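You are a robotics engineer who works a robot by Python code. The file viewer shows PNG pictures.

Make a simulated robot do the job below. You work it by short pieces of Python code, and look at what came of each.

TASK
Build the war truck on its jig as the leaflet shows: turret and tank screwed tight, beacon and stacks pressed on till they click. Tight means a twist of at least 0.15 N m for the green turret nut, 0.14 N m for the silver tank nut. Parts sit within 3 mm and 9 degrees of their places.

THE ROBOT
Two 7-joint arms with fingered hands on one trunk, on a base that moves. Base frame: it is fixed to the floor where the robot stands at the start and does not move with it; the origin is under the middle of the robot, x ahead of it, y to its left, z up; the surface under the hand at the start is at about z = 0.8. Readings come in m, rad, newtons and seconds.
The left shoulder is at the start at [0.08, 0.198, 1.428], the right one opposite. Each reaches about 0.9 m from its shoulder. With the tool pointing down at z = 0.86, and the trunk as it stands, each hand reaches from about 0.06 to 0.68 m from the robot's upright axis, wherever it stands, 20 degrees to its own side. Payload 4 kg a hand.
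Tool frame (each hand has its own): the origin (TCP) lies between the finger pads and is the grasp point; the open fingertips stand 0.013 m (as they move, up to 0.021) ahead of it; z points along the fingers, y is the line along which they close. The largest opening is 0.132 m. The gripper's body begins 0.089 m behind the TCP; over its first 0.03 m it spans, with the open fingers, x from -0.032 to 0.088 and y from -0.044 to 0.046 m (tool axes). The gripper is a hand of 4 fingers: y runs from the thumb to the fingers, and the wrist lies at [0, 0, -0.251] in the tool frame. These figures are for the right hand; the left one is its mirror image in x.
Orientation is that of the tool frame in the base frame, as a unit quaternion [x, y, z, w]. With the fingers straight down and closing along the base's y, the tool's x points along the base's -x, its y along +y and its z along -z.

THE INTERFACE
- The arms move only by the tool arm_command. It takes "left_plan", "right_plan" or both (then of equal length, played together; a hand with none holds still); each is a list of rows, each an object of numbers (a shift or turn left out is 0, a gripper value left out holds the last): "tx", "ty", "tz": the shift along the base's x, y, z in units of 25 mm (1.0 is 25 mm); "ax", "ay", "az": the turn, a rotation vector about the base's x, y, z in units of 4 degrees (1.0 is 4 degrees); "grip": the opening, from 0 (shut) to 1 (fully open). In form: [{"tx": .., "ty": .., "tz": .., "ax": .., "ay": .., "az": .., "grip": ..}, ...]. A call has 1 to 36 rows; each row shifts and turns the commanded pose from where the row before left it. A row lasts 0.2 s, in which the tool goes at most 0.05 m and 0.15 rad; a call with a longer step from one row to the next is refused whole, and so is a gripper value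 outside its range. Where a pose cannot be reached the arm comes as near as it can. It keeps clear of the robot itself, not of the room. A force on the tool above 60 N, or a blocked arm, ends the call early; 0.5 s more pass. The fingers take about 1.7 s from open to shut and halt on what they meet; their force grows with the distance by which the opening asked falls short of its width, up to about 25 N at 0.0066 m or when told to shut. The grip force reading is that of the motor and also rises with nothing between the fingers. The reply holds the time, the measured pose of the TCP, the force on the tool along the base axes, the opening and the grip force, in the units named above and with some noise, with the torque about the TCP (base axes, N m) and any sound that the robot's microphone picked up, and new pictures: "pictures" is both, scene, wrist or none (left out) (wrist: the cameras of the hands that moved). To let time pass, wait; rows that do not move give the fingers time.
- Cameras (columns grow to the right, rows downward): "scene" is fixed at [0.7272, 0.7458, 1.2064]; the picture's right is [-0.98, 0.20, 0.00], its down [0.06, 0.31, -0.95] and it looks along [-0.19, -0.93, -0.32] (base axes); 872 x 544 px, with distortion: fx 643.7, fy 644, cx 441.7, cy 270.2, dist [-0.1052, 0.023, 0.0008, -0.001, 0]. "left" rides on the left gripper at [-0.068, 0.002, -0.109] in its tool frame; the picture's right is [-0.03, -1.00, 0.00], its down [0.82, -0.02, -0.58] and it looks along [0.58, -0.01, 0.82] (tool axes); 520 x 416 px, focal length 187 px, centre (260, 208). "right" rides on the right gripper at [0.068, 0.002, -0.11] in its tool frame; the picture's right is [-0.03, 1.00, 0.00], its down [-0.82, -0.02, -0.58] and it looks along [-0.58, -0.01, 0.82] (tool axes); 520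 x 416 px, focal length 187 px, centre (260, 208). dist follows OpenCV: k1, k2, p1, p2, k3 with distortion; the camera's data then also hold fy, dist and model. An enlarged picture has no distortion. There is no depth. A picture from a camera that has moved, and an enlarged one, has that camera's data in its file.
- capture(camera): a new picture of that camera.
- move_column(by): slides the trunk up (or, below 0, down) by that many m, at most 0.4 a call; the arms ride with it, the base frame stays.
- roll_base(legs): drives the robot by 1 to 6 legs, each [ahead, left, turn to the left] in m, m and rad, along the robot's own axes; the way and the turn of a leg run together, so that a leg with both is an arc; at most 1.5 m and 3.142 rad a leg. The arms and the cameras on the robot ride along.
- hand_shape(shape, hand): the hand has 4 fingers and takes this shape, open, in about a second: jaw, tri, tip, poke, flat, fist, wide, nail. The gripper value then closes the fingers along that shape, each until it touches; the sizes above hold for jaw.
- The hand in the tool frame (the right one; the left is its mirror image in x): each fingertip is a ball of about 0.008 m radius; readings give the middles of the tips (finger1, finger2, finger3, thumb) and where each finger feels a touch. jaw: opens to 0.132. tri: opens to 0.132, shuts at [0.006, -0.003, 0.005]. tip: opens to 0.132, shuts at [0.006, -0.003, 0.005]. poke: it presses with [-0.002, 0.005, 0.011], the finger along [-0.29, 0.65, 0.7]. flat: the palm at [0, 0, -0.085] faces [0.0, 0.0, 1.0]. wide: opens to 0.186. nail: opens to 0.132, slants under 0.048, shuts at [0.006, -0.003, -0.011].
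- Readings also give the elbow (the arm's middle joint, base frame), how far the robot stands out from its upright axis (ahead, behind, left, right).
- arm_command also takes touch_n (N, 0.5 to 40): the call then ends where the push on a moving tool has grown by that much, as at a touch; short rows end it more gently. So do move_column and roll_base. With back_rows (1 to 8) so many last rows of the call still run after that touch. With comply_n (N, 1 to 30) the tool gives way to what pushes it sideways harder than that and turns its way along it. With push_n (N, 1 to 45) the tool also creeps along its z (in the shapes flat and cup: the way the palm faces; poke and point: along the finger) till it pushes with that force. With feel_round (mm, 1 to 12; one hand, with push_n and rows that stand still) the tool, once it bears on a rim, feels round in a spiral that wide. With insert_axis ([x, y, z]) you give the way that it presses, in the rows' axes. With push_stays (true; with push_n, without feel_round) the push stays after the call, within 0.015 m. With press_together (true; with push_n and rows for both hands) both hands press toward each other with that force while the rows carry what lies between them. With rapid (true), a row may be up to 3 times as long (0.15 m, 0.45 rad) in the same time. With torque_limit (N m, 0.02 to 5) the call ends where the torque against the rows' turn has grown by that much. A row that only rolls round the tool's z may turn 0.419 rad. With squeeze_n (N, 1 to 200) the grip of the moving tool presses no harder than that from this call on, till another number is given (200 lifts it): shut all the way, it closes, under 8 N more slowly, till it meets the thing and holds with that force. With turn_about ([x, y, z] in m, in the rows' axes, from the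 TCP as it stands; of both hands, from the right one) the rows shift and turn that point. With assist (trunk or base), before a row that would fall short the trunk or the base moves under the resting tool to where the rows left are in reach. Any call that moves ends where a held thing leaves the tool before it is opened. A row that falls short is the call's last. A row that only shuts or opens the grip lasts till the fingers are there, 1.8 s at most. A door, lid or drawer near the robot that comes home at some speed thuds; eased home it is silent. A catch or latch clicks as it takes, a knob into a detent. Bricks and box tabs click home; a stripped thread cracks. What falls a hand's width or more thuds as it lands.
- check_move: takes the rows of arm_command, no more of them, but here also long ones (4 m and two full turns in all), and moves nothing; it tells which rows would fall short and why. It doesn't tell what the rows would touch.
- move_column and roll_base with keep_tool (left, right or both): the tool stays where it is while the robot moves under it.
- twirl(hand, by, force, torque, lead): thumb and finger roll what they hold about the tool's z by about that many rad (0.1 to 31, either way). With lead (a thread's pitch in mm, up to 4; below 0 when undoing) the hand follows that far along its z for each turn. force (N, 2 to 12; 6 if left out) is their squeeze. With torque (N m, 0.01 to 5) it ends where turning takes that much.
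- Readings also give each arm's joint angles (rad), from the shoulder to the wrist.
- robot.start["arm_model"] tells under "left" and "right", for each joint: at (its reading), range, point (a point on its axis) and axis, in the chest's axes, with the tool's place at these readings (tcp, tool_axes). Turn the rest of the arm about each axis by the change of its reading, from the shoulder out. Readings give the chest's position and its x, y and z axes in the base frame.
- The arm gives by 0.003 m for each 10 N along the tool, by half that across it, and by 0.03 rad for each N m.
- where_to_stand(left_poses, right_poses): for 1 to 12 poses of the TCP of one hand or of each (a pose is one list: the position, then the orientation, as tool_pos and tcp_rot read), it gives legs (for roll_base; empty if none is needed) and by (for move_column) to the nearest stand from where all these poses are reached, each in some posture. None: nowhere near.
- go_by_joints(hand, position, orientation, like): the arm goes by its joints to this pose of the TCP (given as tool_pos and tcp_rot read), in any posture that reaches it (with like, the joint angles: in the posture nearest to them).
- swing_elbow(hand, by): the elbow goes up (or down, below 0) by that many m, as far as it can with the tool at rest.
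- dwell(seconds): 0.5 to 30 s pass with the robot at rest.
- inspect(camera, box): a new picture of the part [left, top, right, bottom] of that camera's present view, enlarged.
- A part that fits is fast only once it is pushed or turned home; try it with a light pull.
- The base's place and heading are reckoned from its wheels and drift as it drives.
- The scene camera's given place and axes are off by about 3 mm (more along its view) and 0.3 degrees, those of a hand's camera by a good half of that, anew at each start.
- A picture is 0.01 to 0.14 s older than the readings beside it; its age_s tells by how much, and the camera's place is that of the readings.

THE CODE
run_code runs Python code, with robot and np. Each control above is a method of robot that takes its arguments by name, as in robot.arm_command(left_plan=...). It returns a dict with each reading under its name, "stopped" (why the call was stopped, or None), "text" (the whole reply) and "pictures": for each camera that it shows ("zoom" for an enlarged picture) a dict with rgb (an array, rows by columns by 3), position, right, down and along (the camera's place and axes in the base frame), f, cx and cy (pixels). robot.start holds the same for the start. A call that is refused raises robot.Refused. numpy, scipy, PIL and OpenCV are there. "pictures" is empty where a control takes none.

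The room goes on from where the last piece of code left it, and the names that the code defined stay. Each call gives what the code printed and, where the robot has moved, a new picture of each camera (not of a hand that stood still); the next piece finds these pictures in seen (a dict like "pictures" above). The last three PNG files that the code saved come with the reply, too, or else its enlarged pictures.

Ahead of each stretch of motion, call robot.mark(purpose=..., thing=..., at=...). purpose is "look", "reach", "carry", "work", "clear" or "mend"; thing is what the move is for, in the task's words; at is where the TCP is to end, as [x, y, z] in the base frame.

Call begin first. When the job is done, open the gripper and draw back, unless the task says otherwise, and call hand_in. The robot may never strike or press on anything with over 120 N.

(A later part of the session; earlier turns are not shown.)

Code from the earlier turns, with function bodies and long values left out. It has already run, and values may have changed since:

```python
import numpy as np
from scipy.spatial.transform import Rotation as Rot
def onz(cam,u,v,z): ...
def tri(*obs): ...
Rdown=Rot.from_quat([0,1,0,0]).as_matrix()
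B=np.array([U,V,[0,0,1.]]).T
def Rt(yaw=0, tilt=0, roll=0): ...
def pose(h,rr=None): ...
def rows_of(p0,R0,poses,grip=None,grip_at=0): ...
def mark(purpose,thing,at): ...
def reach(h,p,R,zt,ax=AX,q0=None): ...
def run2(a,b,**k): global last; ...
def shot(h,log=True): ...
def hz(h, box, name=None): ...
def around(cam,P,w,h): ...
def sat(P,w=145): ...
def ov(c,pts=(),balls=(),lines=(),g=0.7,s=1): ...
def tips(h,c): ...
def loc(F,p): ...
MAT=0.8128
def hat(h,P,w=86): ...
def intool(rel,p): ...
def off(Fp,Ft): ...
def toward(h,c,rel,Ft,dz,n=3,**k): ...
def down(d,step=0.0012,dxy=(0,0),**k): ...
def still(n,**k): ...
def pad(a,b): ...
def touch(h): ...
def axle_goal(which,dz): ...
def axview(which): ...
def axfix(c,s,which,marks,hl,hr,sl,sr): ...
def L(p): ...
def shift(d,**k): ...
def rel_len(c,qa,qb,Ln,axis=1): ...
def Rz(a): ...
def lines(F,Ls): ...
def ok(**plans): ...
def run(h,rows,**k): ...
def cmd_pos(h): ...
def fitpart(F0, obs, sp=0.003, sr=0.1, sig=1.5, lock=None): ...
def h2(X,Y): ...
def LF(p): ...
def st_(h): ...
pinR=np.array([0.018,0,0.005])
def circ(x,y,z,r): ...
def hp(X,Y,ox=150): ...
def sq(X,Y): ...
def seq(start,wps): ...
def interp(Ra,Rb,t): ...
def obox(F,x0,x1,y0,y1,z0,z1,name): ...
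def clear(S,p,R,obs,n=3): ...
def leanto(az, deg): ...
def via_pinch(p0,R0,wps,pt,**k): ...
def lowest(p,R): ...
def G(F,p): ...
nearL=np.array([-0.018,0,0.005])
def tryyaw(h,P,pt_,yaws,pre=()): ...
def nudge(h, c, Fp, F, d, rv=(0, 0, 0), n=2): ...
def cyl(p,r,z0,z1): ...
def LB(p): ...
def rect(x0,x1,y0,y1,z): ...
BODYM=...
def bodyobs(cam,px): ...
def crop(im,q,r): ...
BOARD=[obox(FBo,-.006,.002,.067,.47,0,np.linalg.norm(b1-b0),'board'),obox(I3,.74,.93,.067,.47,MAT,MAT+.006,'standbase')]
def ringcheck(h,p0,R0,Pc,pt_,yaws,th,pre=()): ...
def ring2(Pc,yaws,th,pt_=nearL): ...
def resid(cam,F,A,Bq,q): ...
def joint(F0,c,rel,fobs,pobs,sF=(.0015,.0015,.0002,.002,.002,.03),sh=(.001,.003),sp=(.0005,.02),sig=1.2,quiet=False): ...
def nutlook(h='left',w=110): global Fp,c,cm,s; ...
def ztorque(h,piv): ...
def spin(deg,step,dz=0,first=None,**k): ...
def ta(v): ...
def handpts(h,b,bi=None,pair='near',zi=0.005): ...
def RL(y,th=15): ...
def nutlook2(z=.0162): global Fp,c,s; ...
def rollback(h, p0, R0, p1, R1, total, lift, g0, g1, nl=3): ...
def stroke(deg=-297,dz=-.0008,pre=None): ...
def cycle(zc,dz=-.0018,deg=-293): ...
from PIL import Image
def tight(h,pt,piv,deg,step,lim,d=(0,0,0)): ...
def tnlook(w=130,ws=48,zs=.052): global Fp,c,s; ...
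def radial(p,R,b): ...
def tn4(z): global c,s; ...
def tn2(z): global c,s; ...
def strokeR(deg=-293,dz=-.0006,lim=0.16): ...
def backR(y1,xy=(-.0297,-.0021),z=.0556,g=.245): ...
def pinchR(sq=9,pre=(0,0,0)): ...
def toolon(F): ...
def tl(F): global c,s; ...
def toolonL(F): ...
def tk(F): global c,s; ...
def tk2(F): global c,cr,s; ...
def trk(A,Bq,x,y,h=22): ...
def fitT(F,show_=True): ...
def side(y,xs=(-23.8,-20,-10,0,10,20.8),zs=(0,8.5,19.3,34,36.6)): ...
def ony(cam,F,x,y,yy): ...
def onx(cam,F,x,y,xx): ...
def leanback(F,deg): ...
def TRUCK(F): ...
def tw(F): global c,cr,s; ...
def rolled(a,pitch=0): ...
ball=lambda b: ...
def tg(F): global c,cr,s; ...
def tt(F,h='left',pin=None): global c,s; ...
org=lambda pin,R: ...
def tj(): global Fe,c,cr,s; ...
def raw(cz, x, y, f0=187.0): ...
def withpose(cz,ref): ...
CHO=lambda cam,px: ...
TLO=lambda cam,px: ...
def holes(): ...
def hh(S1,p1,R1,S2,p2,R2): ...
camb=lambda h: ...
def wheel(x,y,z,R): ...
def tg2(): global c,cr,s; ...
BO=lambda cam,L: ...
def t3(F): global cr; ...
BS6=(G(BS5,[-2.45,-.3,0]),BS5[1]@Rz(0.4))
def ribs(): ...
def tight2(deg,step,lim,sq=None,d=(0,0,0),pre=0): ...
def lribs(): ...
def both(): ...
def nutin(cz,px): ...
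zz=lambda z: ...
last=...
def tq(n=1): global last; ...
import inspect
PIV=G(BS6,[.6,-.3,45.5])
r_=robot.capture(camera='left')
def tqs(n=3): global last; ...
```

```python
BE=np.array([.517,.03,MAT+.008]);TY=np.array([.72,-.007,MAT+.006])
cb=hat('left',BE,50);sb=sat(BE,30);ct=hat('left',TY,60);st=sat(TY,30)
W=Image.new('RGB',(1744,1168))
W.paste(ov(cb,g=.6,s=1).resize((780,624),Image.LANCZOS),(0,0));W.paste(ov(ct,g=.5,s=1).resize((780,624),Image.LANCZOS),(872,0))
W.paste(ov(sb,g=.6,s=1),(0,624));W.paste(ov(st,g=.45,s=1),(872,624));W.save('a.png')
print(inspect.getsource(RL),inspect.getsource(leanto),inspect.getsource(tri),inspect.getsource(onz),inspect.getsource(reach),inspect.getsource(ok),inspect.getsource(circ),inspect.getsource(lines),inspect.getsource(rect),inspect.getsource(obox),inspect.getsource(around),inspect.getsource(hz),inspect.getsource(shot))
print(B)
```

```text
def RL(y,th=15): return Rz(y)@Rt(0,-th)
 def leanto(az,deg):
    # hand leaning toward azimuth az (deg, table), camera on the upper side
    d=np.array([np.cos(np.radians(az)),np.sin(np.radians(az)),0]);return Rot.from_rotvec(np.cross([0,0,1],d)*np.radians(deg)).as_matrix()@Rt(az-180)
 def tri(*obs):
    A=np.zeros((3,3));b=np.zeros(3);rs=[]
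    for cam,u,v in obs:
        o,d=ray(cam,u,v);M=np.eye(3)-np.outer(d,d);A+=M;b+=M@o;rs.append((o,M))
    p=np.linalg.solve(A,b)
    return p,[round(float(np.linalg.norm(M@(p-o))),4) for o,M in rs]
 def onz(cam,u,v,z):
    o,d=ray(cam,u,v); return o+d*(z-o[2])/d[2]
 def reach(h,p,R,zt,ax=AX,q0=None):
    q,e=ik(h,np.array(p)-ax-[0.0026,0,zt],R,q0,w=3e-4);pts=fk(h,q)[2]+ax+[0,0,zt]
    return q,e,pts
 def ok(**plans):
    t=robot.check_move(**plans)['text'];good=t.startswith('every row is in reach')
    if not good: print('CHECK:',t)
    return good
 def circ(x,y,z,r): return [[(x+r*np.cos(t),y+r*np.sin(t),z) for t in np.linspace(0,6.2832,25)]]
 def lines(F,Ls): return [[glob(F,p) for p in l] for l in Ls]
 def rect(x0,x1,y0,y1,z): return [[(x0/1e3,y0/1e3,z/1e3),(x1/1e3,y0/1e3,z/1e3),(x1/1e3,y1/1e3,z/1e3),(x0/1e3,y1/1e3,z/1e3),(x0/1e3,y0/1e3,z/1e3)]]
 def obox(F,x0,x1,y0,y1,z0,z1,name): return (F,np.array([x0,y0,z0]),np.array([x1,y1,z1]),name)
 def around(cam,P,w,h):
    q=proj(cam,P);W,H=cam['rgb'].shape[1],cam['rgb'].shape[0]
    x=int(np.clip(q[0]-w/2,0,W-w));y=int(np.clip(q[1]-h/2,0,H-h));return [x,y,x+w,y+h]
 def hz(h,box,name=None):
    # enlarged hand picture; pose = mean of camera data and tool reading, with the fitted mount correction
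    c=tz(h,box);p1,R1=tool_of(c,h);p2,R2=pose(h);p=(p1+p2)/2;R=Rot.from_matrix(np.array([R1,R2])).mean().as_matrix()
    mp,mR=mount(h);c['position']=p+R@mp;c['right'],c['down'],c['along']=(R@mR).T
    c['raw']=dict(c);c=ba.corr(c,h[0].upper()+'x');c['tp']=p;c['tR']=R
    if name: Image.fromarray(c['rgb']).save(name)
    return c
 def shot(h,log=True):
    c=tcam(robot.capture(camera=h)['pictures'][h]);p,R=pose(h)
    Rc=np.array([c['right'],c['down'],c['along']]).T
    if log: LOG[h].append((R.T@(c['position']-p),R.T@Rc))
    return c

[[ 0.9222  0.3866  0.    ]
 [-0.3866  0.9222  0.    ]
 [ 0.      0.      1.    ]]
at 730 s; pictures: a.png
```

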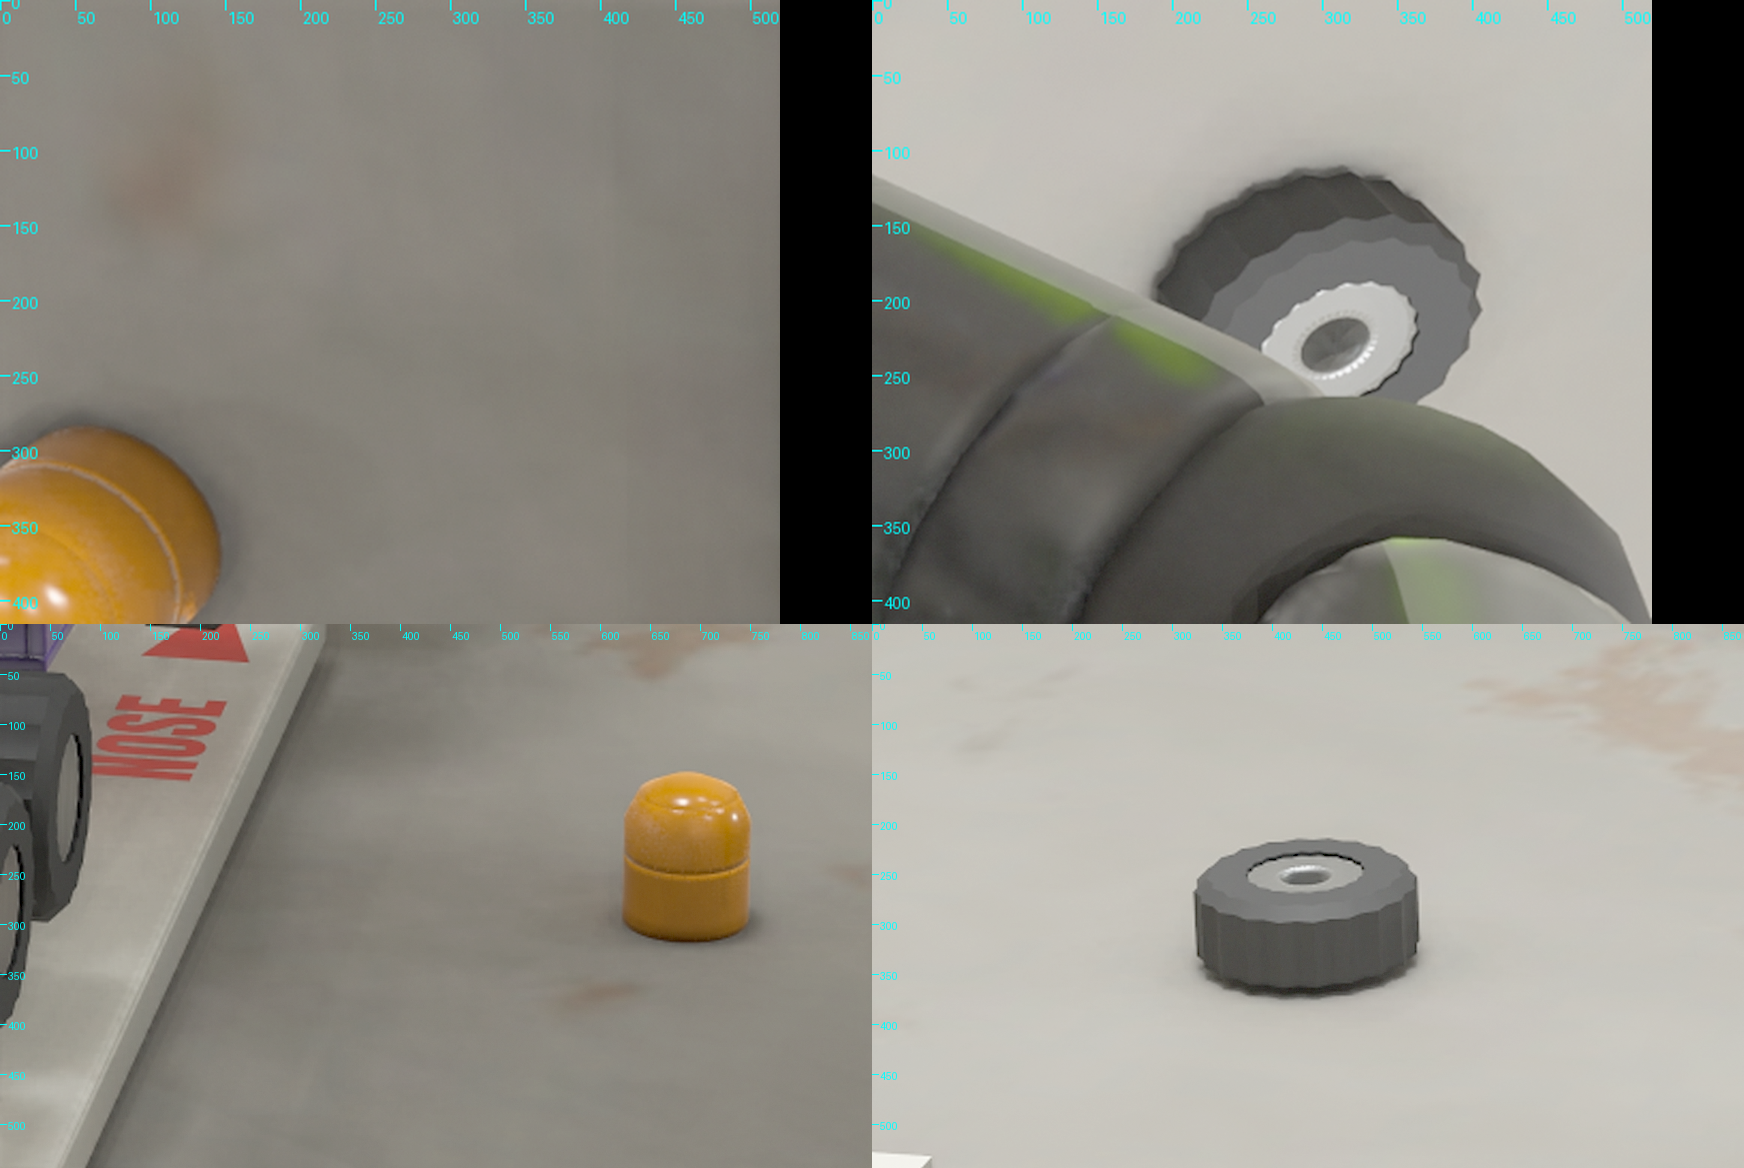

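```python
print(sb['f'],st['f'],cb['f'])
pf=onz(sb,686,317,MAT);dist=np.dot(pf-sb['position'],sb['along']);Rb=63/sb['f']*dist;print('front',pf,'R',Rb)
dirh=(pf-sb['position']);dirh[2]=0;dirh/=np.linalg.norm(dirh);BE0=pf+dirh*Rb;print(BE0)
cb=hat('left',BE0+[0,0,.008],40);sb=sat(BE0+[0,0,.008],24)
FB=(BE0,np.eye(3));L=lines(FB,circ(0,0,0,Rb)+circ(0,0,.008,Rb)+circ(0,0,.013,Rb)+circ(0,0,.0175,.001))
pt_=onz(st,434,372,MAT);dist=np.dot(pt_-st['position'],st['along']);Rty=112/st['f']*dist
dirh=(pt_-st['position']);dirh[2]=0;dirh/=np.linalg.norm(dirh);TY0=pt_+dirh*Rty;print(TY0,Rty,tri((st,434,251),(ct,309,230)))
W=Image.new('RGB',(1744,1168))
W.paste(ov(cb,g=.6,s=1,lines=L).resize((780,624),Image.LANCZOS),(0,0));W.paste(ov(sb,g=.6,s=1,lines=L),(0,624))
L2=lines((TY0,np.eye(3)),circ(0,0,0,Rty)+circ(0,0,.009,Rty)+circ(0,0,.009,.003))
W.paste(ov(ct,g=.5,s=1,lines=L2).resize((780,624),Image.LANCZOS),(872,0));W.paste(ov(st,g=.45,s=1,lines=L2),(872,624));W.save('a.png')
```

```text
9497.2 9497.2 1944.2
front [0.4925 0.0169 0.8128] R 0.006884054208296265
[0.4933 0.01   0.8128]
[ 0.7217 -0.0055  0.8128] 0.012862881254163556 (array([ 0.7216, -0.007 ,  0.8224]), [0.0, 0.0])
at 730 s; pictures: a.png
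```

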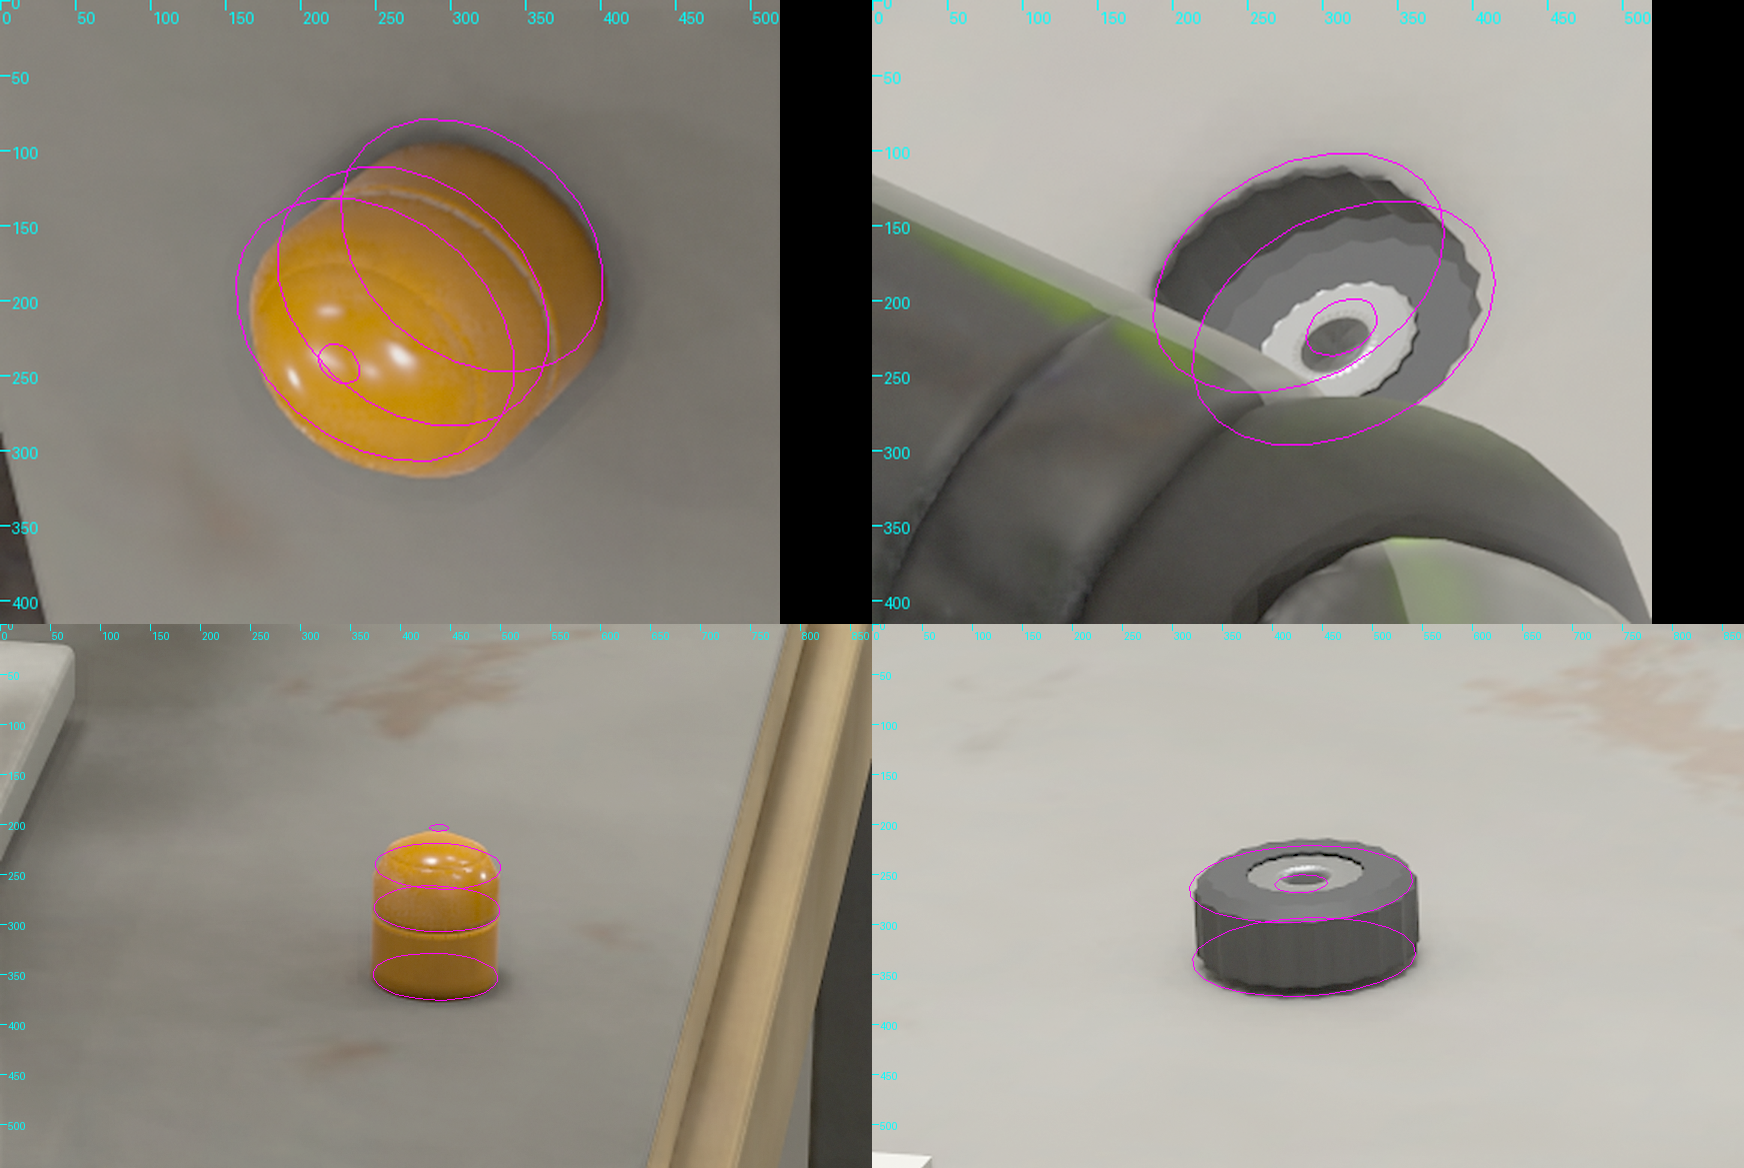

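```python
pL0,RL0=st_('left');pR0,RR0=st_('right');pp=pL0+RL0@nearL
TK=G(BS6,[-53.6,1.5,0]);zt=lambda P,z:np.r_[P[:2],BS6[0][2]+z/1000]
def yawof(R): return Rot.from_matrix(R@Rdown.T).as_euler('zyx',degrees=True)[0]
print(yawof(RL0),yawof(toolonL(BS6)))
wl=[(pp+[0,0,.004],RL0),(zt(pp,73),Rz(8)@RL0),(zt((pp+TK)/2,76),RL(190,4)),(zt(TK,68),RL(265,8)),(zt(TK,52),RL(284,8))]
psL=via_pinch(pL0,RL0,wl,nearL,speed=.009,wspeed=.146,rad=.008)
print(len(psL),min(clear(handpts('left',.0235),p,R,TRUCK(BS6),1)[0] for p,R in psL[3:]))
STK=[np.array([.689,-.378,.863]),np.array([.657,-.381,.863])]
RRs=Rt(75,0)
pr=pR0+RR0@pinR
wr=[(pr+[0,-.012,.03],RR0),(np.array([.63,-.2,.95]),None),(STK[1]+[0,0,.05],RRs)]
wr[1]=(wr[1][0],leanto(262,14))
psR=via_pinch(pR0,RR0,wr,pinR,speed=.02,wspeed=.1,rad=.05,n=len(psL)-6)
psR+= [psR[-1]]*6
print(min(hh(handpts('left',.0235)+camb('left'),*a,handpts('right',.02)+camb('right'),*b_) for a,b_ in zip(psL,psR)))
print(min(clear(handpts('right',.02),p,R,TRUCK(BS6),1)[0] for p,R in psR))
print(min(clear(handpts('left',.0235)+camb('left'),p,R,BOARD,1)[0] for p,R in psL))
a=[shift([0,0,.0008],grip=.031/.132)]+rows_of(pL0+[0,0,.0008],RL0,psL);b_=[shift([0,0,.0005])]+rows_of(pR0+[0,0,.0005],RR0,psR,grip=.026/.132)
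print(len(a),len(b_));print(robot.check_move(left_plan=a,right_plan=b_)['text'])
print([(loc(BS6,p+R@nearL)*1000).round(1).tolist() for p,R in psL[:6]])
```

```text
96.93812999058913 -87.9
26 (np.float64(8.1), 'peg', [-21.0, 24.0, 13.0])
(np.float64(15.9), [18.0, 24.0, 5.0], [-18.0, 23.0, 3.0])
(np.float64(8.7), 'sides', [-15.0, -21.0, 13.0])
(np.float64(135.2), 'board', [27.0, -41.0, -114.0])
27 27
every row is in reach
left fingertips at the last pose, as now bent (base frame): [[0.592, -0.146, 0.907], [0.588, -0.109, 0.913], [0.581, -0.108, 0.912], [0.562, -0.142, 0.906]]
right fingertips at the last pose, as now bent (base frame): [[0.442, -0.593, 0.913], [0.464, -0.564, 0.913], [0.496, -0.589, 0.913], [0.474, -0.618, 0.913]]
[[0.7, -0.8, 49.2], [0.7, -0.8, 55.6], [0.7, -0.8, 64.6], [0.1, -0.8, 69.0], [-2.0, -0.7, 71.9], [-5.4, -0.6, 73.6]]
at 730 s; pictures: scene
```

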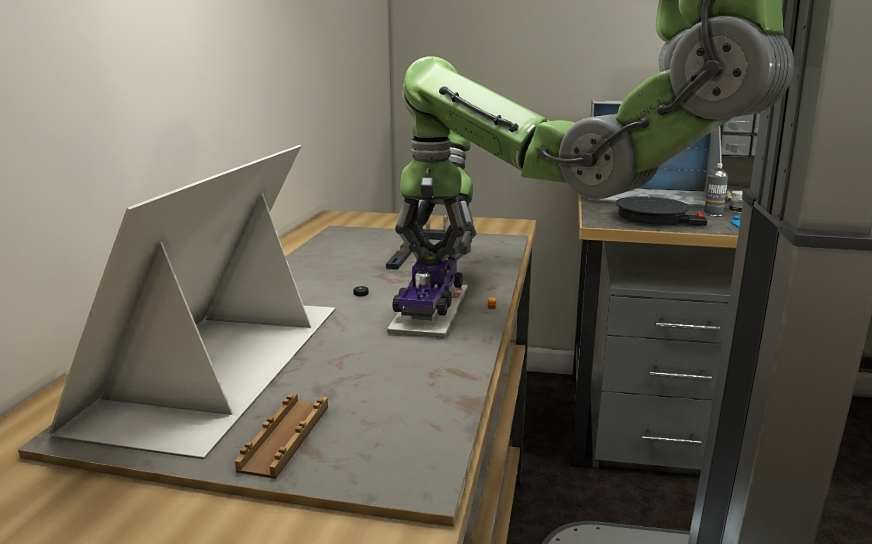

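```python
a=[shift([0,0,.0008],grip=.031/.132),shift([0,0,.0008]),shift([0,0,.0008])]+rows_of(pL0+[0,0,.0024],RL0,psL)
b_=[shift([0,0,.0005])]*3+rows_of(pR0+[0,0,.0015],RR0,psR,grip=.026/.132)
assert ok(left_plan=a,right_plan=b_)
mark('reach','tank nut',psL[-1][0])
run2(a,b_,squeeze_n=3);touch('left');touch('right')
c=hat('left',G(BS6,[-50,0,25]),150);s=sat(G(BS6,[-20,0,15]),110);cr=hat('right',STK[1]+[.016,0,-.02],110)
L=lines(BS6,BODYM[:3]+circ(-.0536,.0015,.0356,.01075)+circ(-.032,.015,.013,.0025)+circ(-.032,-.015,.013,.0025)+circ(-.0815,0,.0176,.0025))
ov(c,s=2,g=.6,lines=L).save('a.png');ov(s,s=2,g=.6,lines=L).save('b.png');ov(cr,s=2,g=.6,pts=STK).save('c.png')
print('torque bias',ztorque('left',TK))
```

```text
t 737.1 stopped: None
left [0.5826 0.1071 0.9155] yaw,pitch,roll [-76.3   2.    8.1] F [ 0.7 -0.4  0.4] M [-0.04 -0.01 -0.02] w 0.0322 gf 0.0 q [-0.44 -0.16  0.72  1.43  1.7   2.88  2.45]
right [ 0.6613 -0.3641  0.9163] yaw,pitch,roll [75.1  0.1  0.2] F [ 0.1 -0.3  0.8] M [0.03 0.02 0.01] w 0.0261 gf 0.1 q [ 0.46  0.07  0.79  1.    2.26  2.37 -1.09]
["left joints allow a turn about the tool's z of: [5.934, -0.524]", "right joints allow a turn about the tool's z of: [4.363, -2.094]"]
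[[-0.018, 0.0243, 0.0054], [0.018, 0.0233, 0.0043], [0.0179, -0.0223, 0.0049], [-0.0175, -0.0239, 0.0049]] []
[[0.0174, 0.0206, 0.0055], [-0.0176, 0.0207, 0.0057], [-0.0183, -0.0206, 0.0046], [0.0188, -0.0207, 0.0047]] []
torque bias -0.02916754047629338
at 737 s; pictures: scene, right, left, a.png, b.png, c.png
```

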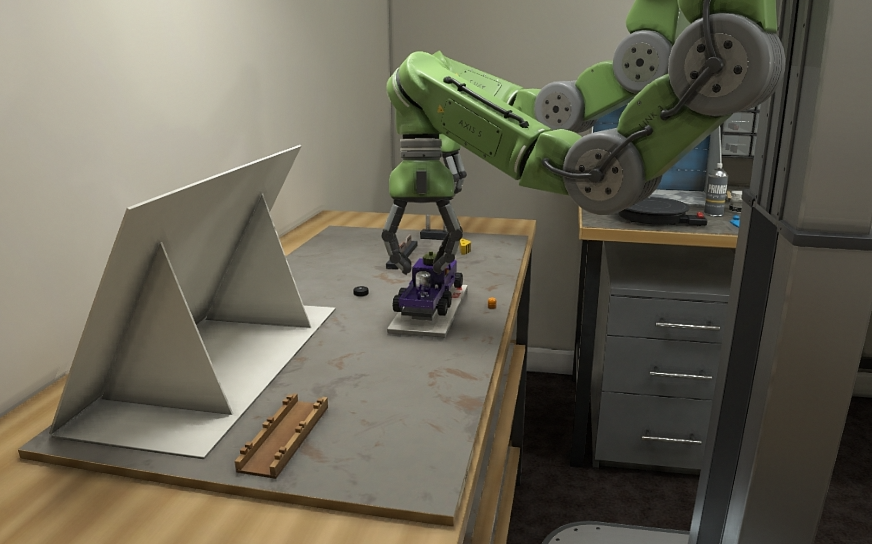

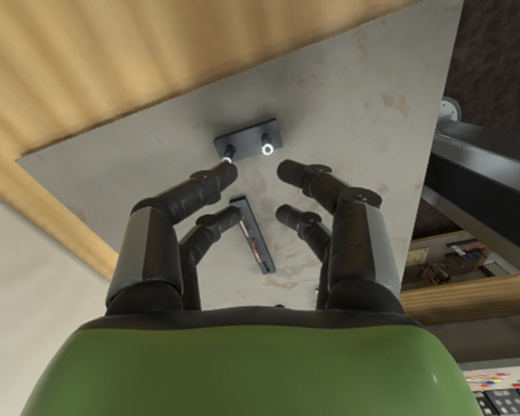

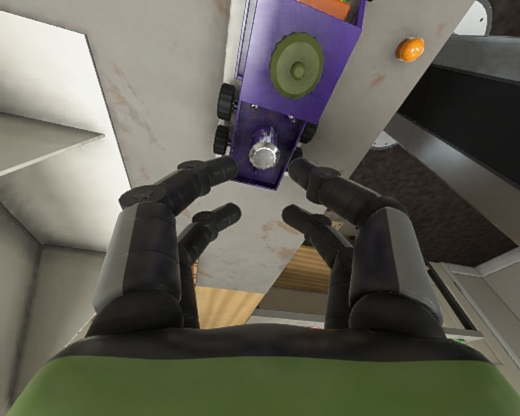

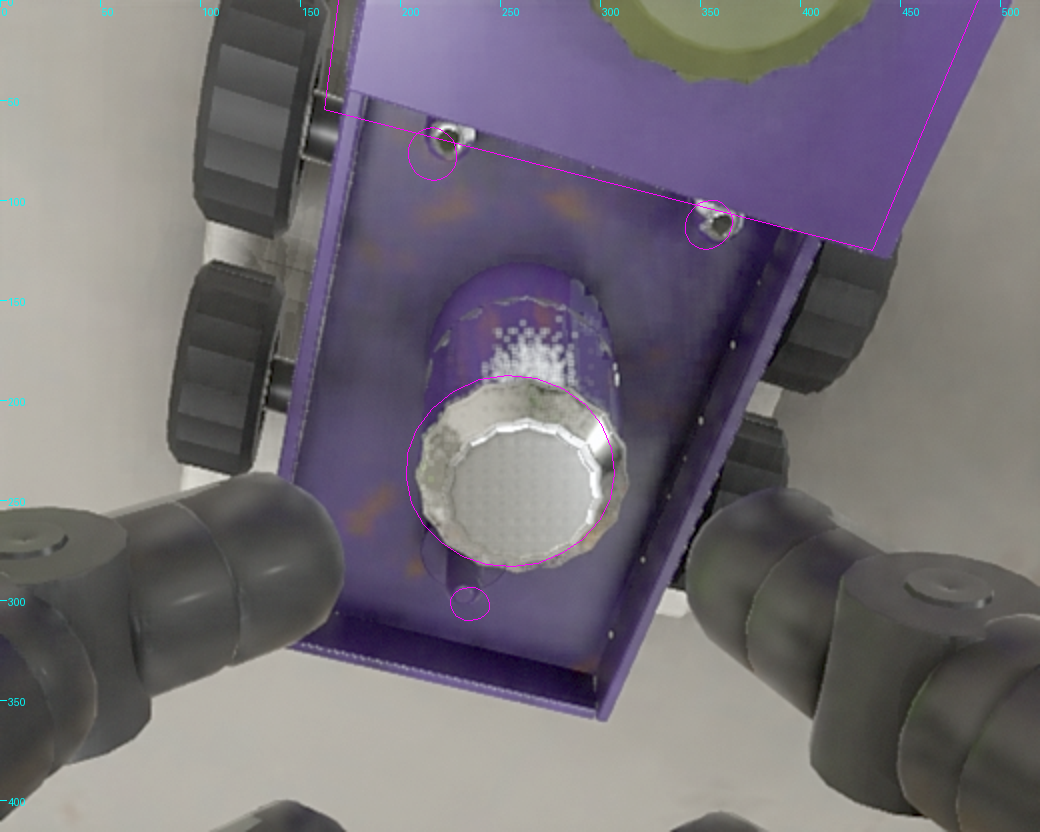

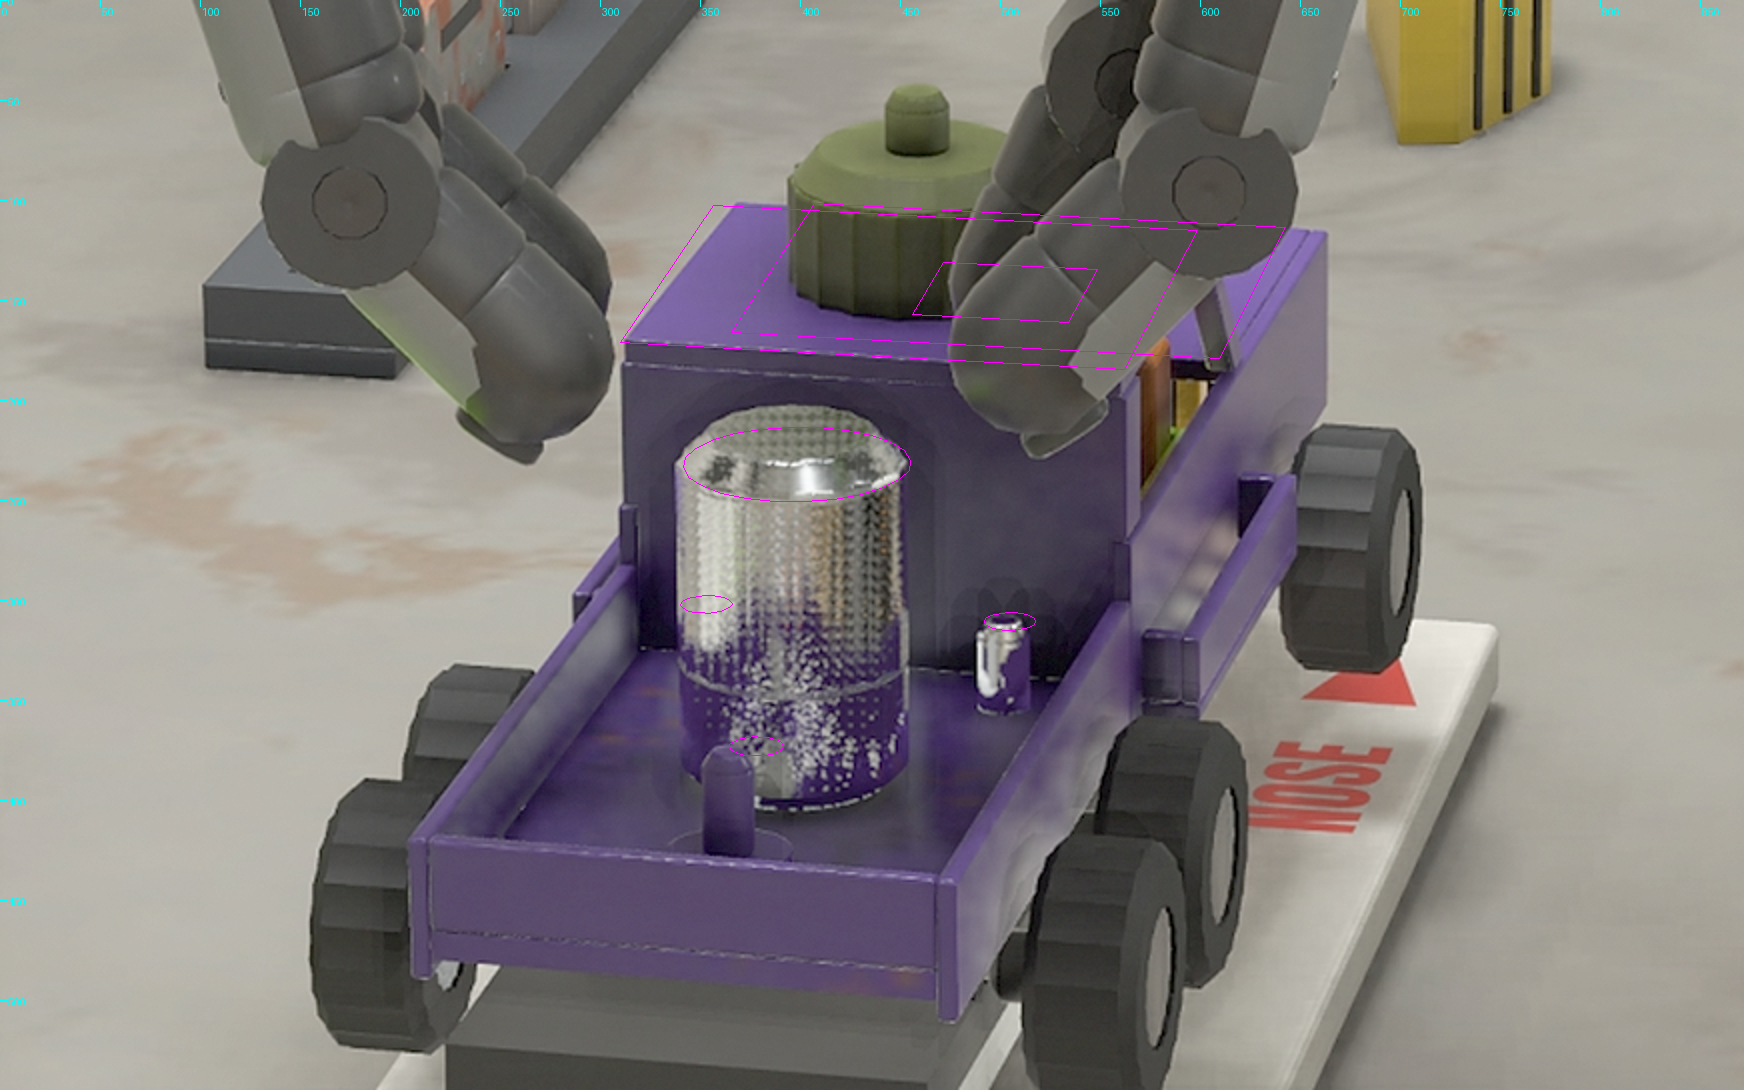

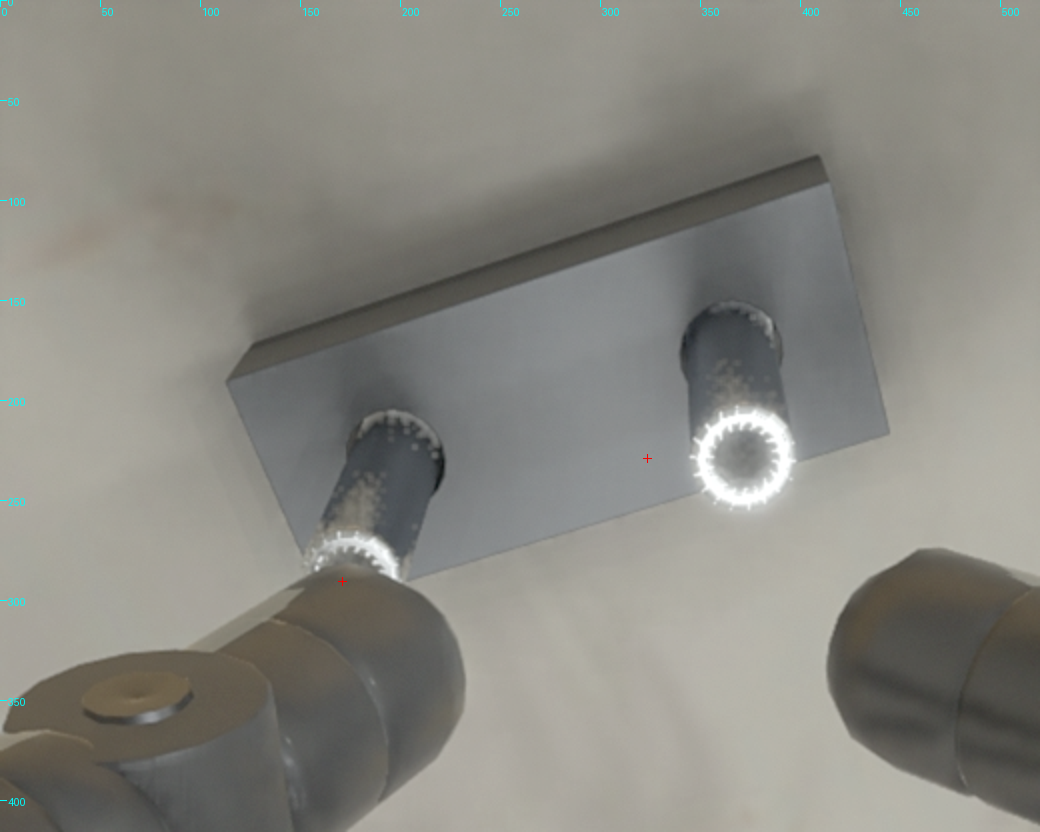

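```python
for n,a_,b2 in [('roofRL',(174.5,45),(313,170.5)),('peg-y',(361,112),(501.5,310.5)),('tank',(262.5,242),(396.5,217)),('spare',(232,297),(364,375)),('rearR',(301.5,360),(478.5,439.5))]:
    P,r=tri((c,*a_),(s,*b2));print(n,P,(loc(BS6,P)*1000).round(1),r)
obs=BO(c,[((-23.8,24.9,36.6),(174.5,45)),((-23.8,-24.9,36.6),(445,128.5)),((-32,15,13),(224,70)),((-32,-15,13),(361,112)),((-81.5,0,17.6),(232,297))])+BO(s,[((-23.8,24.9,36.6),(313,170.5)),((20.8,24.9,36.6),(368.5,102)),((-32,-15,13),(501.5,310.5)),((-81.5,0,17.6),(364,375)),((0,0,56.8),(458.5,46))])
BS7=fitpart(BS6,obs,sp=.004,sr=np.array([.005,.005,.1]));print(BS7[0],Rot.from_matrix(BS7[1]).as_euler('zyx',degrees=True))
cn=hat('left',G(BS7,[0,0,45]),150);sw=sat(G(BS7,[-20,0,15]),110)
MB=lambda:BODYM[:3]+circ(-.0536,0,.0356,.01075)+circ(-.032,.015,.013,.0025)+circ(-.032,-.015,.013,.0025)+circ(-.0815,0,.0176,.0025)+circ(0,0,.0568,.002)+circ(0,0,.0476,.0128)
L=lines(BS7,MB());ov(c,s=2,g=.6,lines=L).save('a.png');ov(s,s=2,g=.6,lines=L).save('b.png');ov(cn,s=2,g=.6,lines=L).save('c.png')
```

```text
roofRL [0.6114 0.0605 0.8903] [-22.2  23.9  36.2] [0.0008, 0.0008]
peg-y [0.5719 0.0686 0.8673] [-31.7 -15.3  13.2] [0.001, 0.001]
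tank [0.5875 0.0903 0.8925] [-52.8   1.1  38.4] [0.0009, 0.0009]
spare [0.5873 0.1183 0.871 ] [-80.8   1.9  16.9] [0.0009, 0.0009]
rearR [0.5621 0.1358 0.867 ] [-99.2 -22.6  12.9] [0.0006, 0.0006]
fit res [-6.3 -0.1 -6.  -1.4 -3.7  0.7 -4.1 -0.2 -1.2  0.5  2.8  0.6  1.   0.2  6.4  1.3  8.2 -0.9  7.  -2.4]
[0.5866 0.0366 0.8539] [-89.9972   0.2798  -0.2581]
at 737 s; pictures: a.png, b.png, c.png
```

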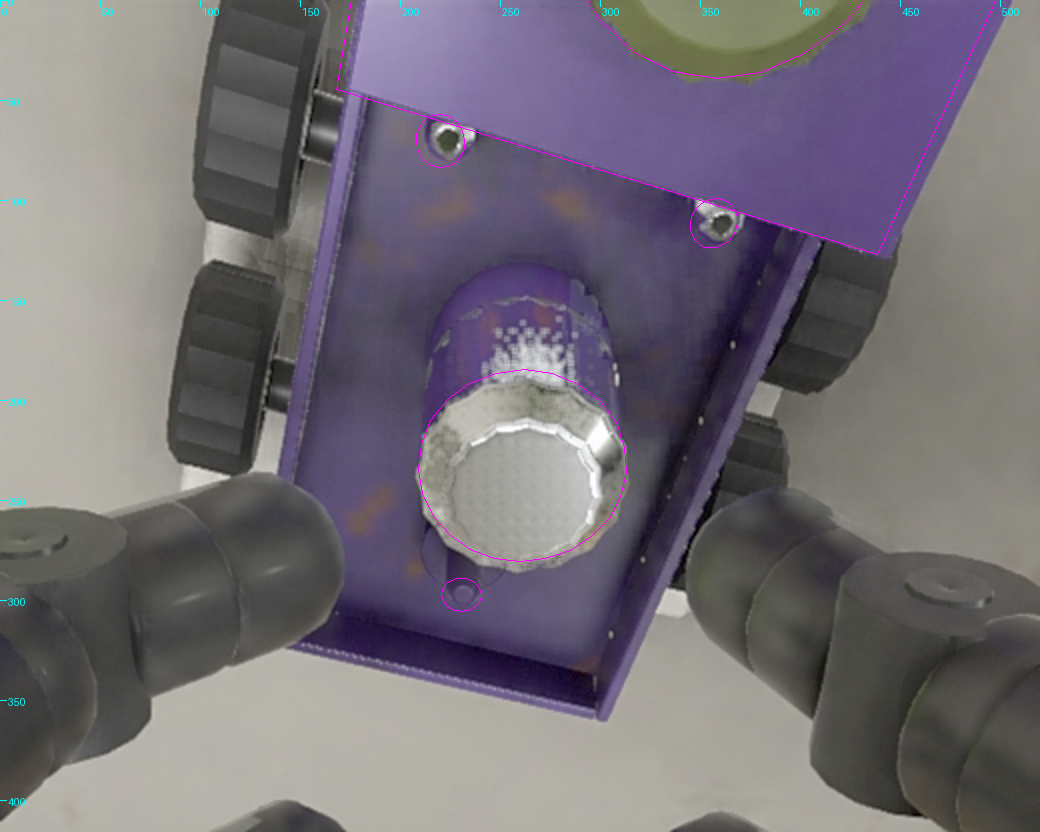

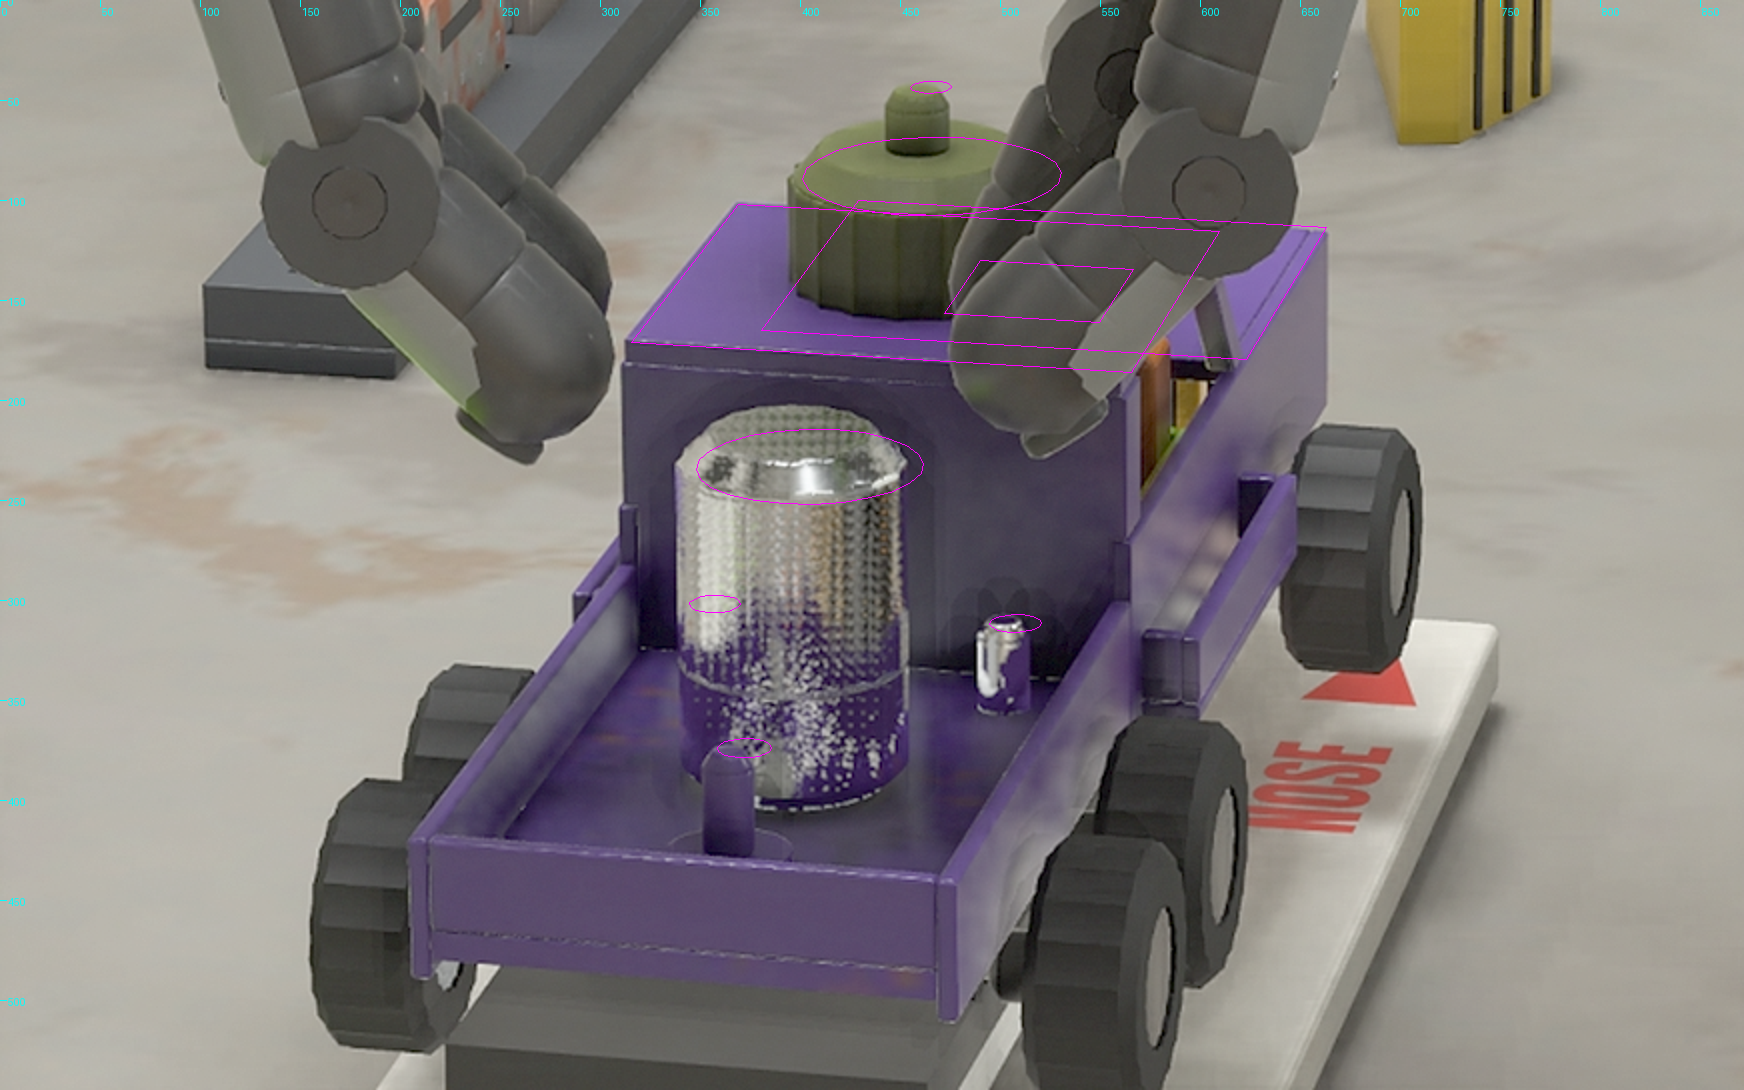

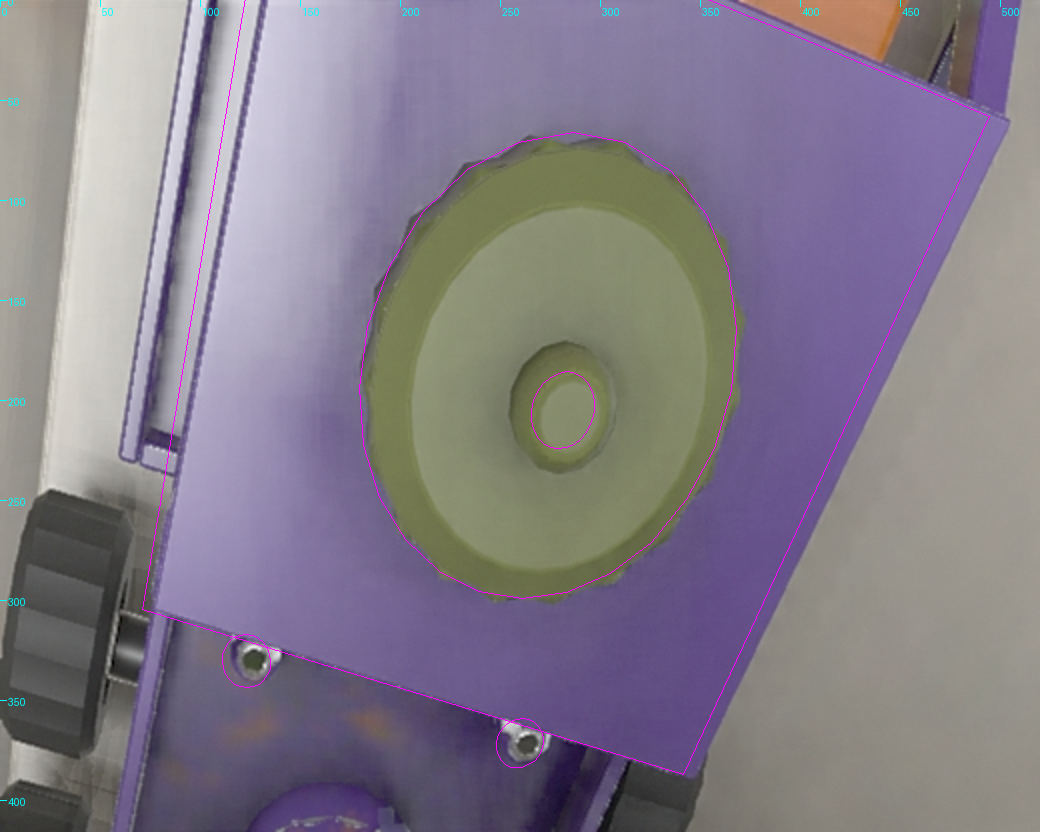

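```python
TK=onz(c,261.5,236.5,G(BS7,[0,0,35.6])[2]);print(loc(BS7,TK)*1000)
pe=c['tp']+c['tR']@nearL;tgt=np.r_[TK[:2],G(BS7,[0,0,30.5])[2]];d=tgt-pe;print(d,cmd_pos('left')-c['tp'])
print(clear(handpts('left',.0235),c['tp']+d,c['tR'],TRUCK(BS7),4))
mark('reach','tank nut',c['tp']+d)
run('left',[shift(d*np.array([.5,.5,.15])),shift(d*np.array([.5,.5,.3])),shift(d*np.array([0,0,.3])),shift(d*np.array([0,0,.17])),shift(d*np.array([0,0,.08]))]+still(2));touch('left')
def tk():
    global c,s
    c=hat('left',G(BS7,[-54,0,30]),80);s=sat(G(BS7,[-54,0,28]),50);Bl=[(t,.008) for t in tips('left',c)]
    L=lines(BS7,circ(-.0543,0,.0356,.01075)+circ(-.0543,0,.0305,.001))
    ov(c,s=2,g=.6,balls=Bl,lines=L).save('a.png');ov(s,s=2,g=.6,balls=Bl,lines=L).save('b.png')
    print('pinch in body',(loc(BS7,c['tp']+c['tR']@nearL)*1000).round(1))
tk()
```

```text
[-53.6803  -0.0935  35.8413]
[-0.001   0.0001 -0.0234] [-0.0001  0.0005 -0.0017]
[(np.float64(4.0), 'tank', [-18.0, 24.0, 5.0]), (np.float64(7.5), 'bed', [-21.0, -24.0, 13.0]), (np.float64(9.7), 'wheels', [-21.0, -24.0, 13.0]), (np.float64(13.8), 'roof', [-18.0, -35.0, -2.0])]
t 738.6 stopped: None
left [0.5831 0.1086 0.8912] yaw,pitch,roll [-76.2   1.9   8.2] F [0.4 0.1 0.1] M [ 0.03  0.   -0.01] w 0.0322 gf 0.1 q [-0.44 -0.11  0.56  1.48  1.85  2.72  2.61]
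["left joints allow a turn about the tool's z of: [6.109, -0.524]"]
[[-0.018, 0.0243, 0.0054], [0.018, 0.0233, 0.0043], [0.0179, -0.0223, 0.0049], [-0.0175, -0.0239, 0.0049]] []
pinch in body [-55.2   0.6  29.6]
at 739 s; pictures: scene, left, a.png, b.png
```

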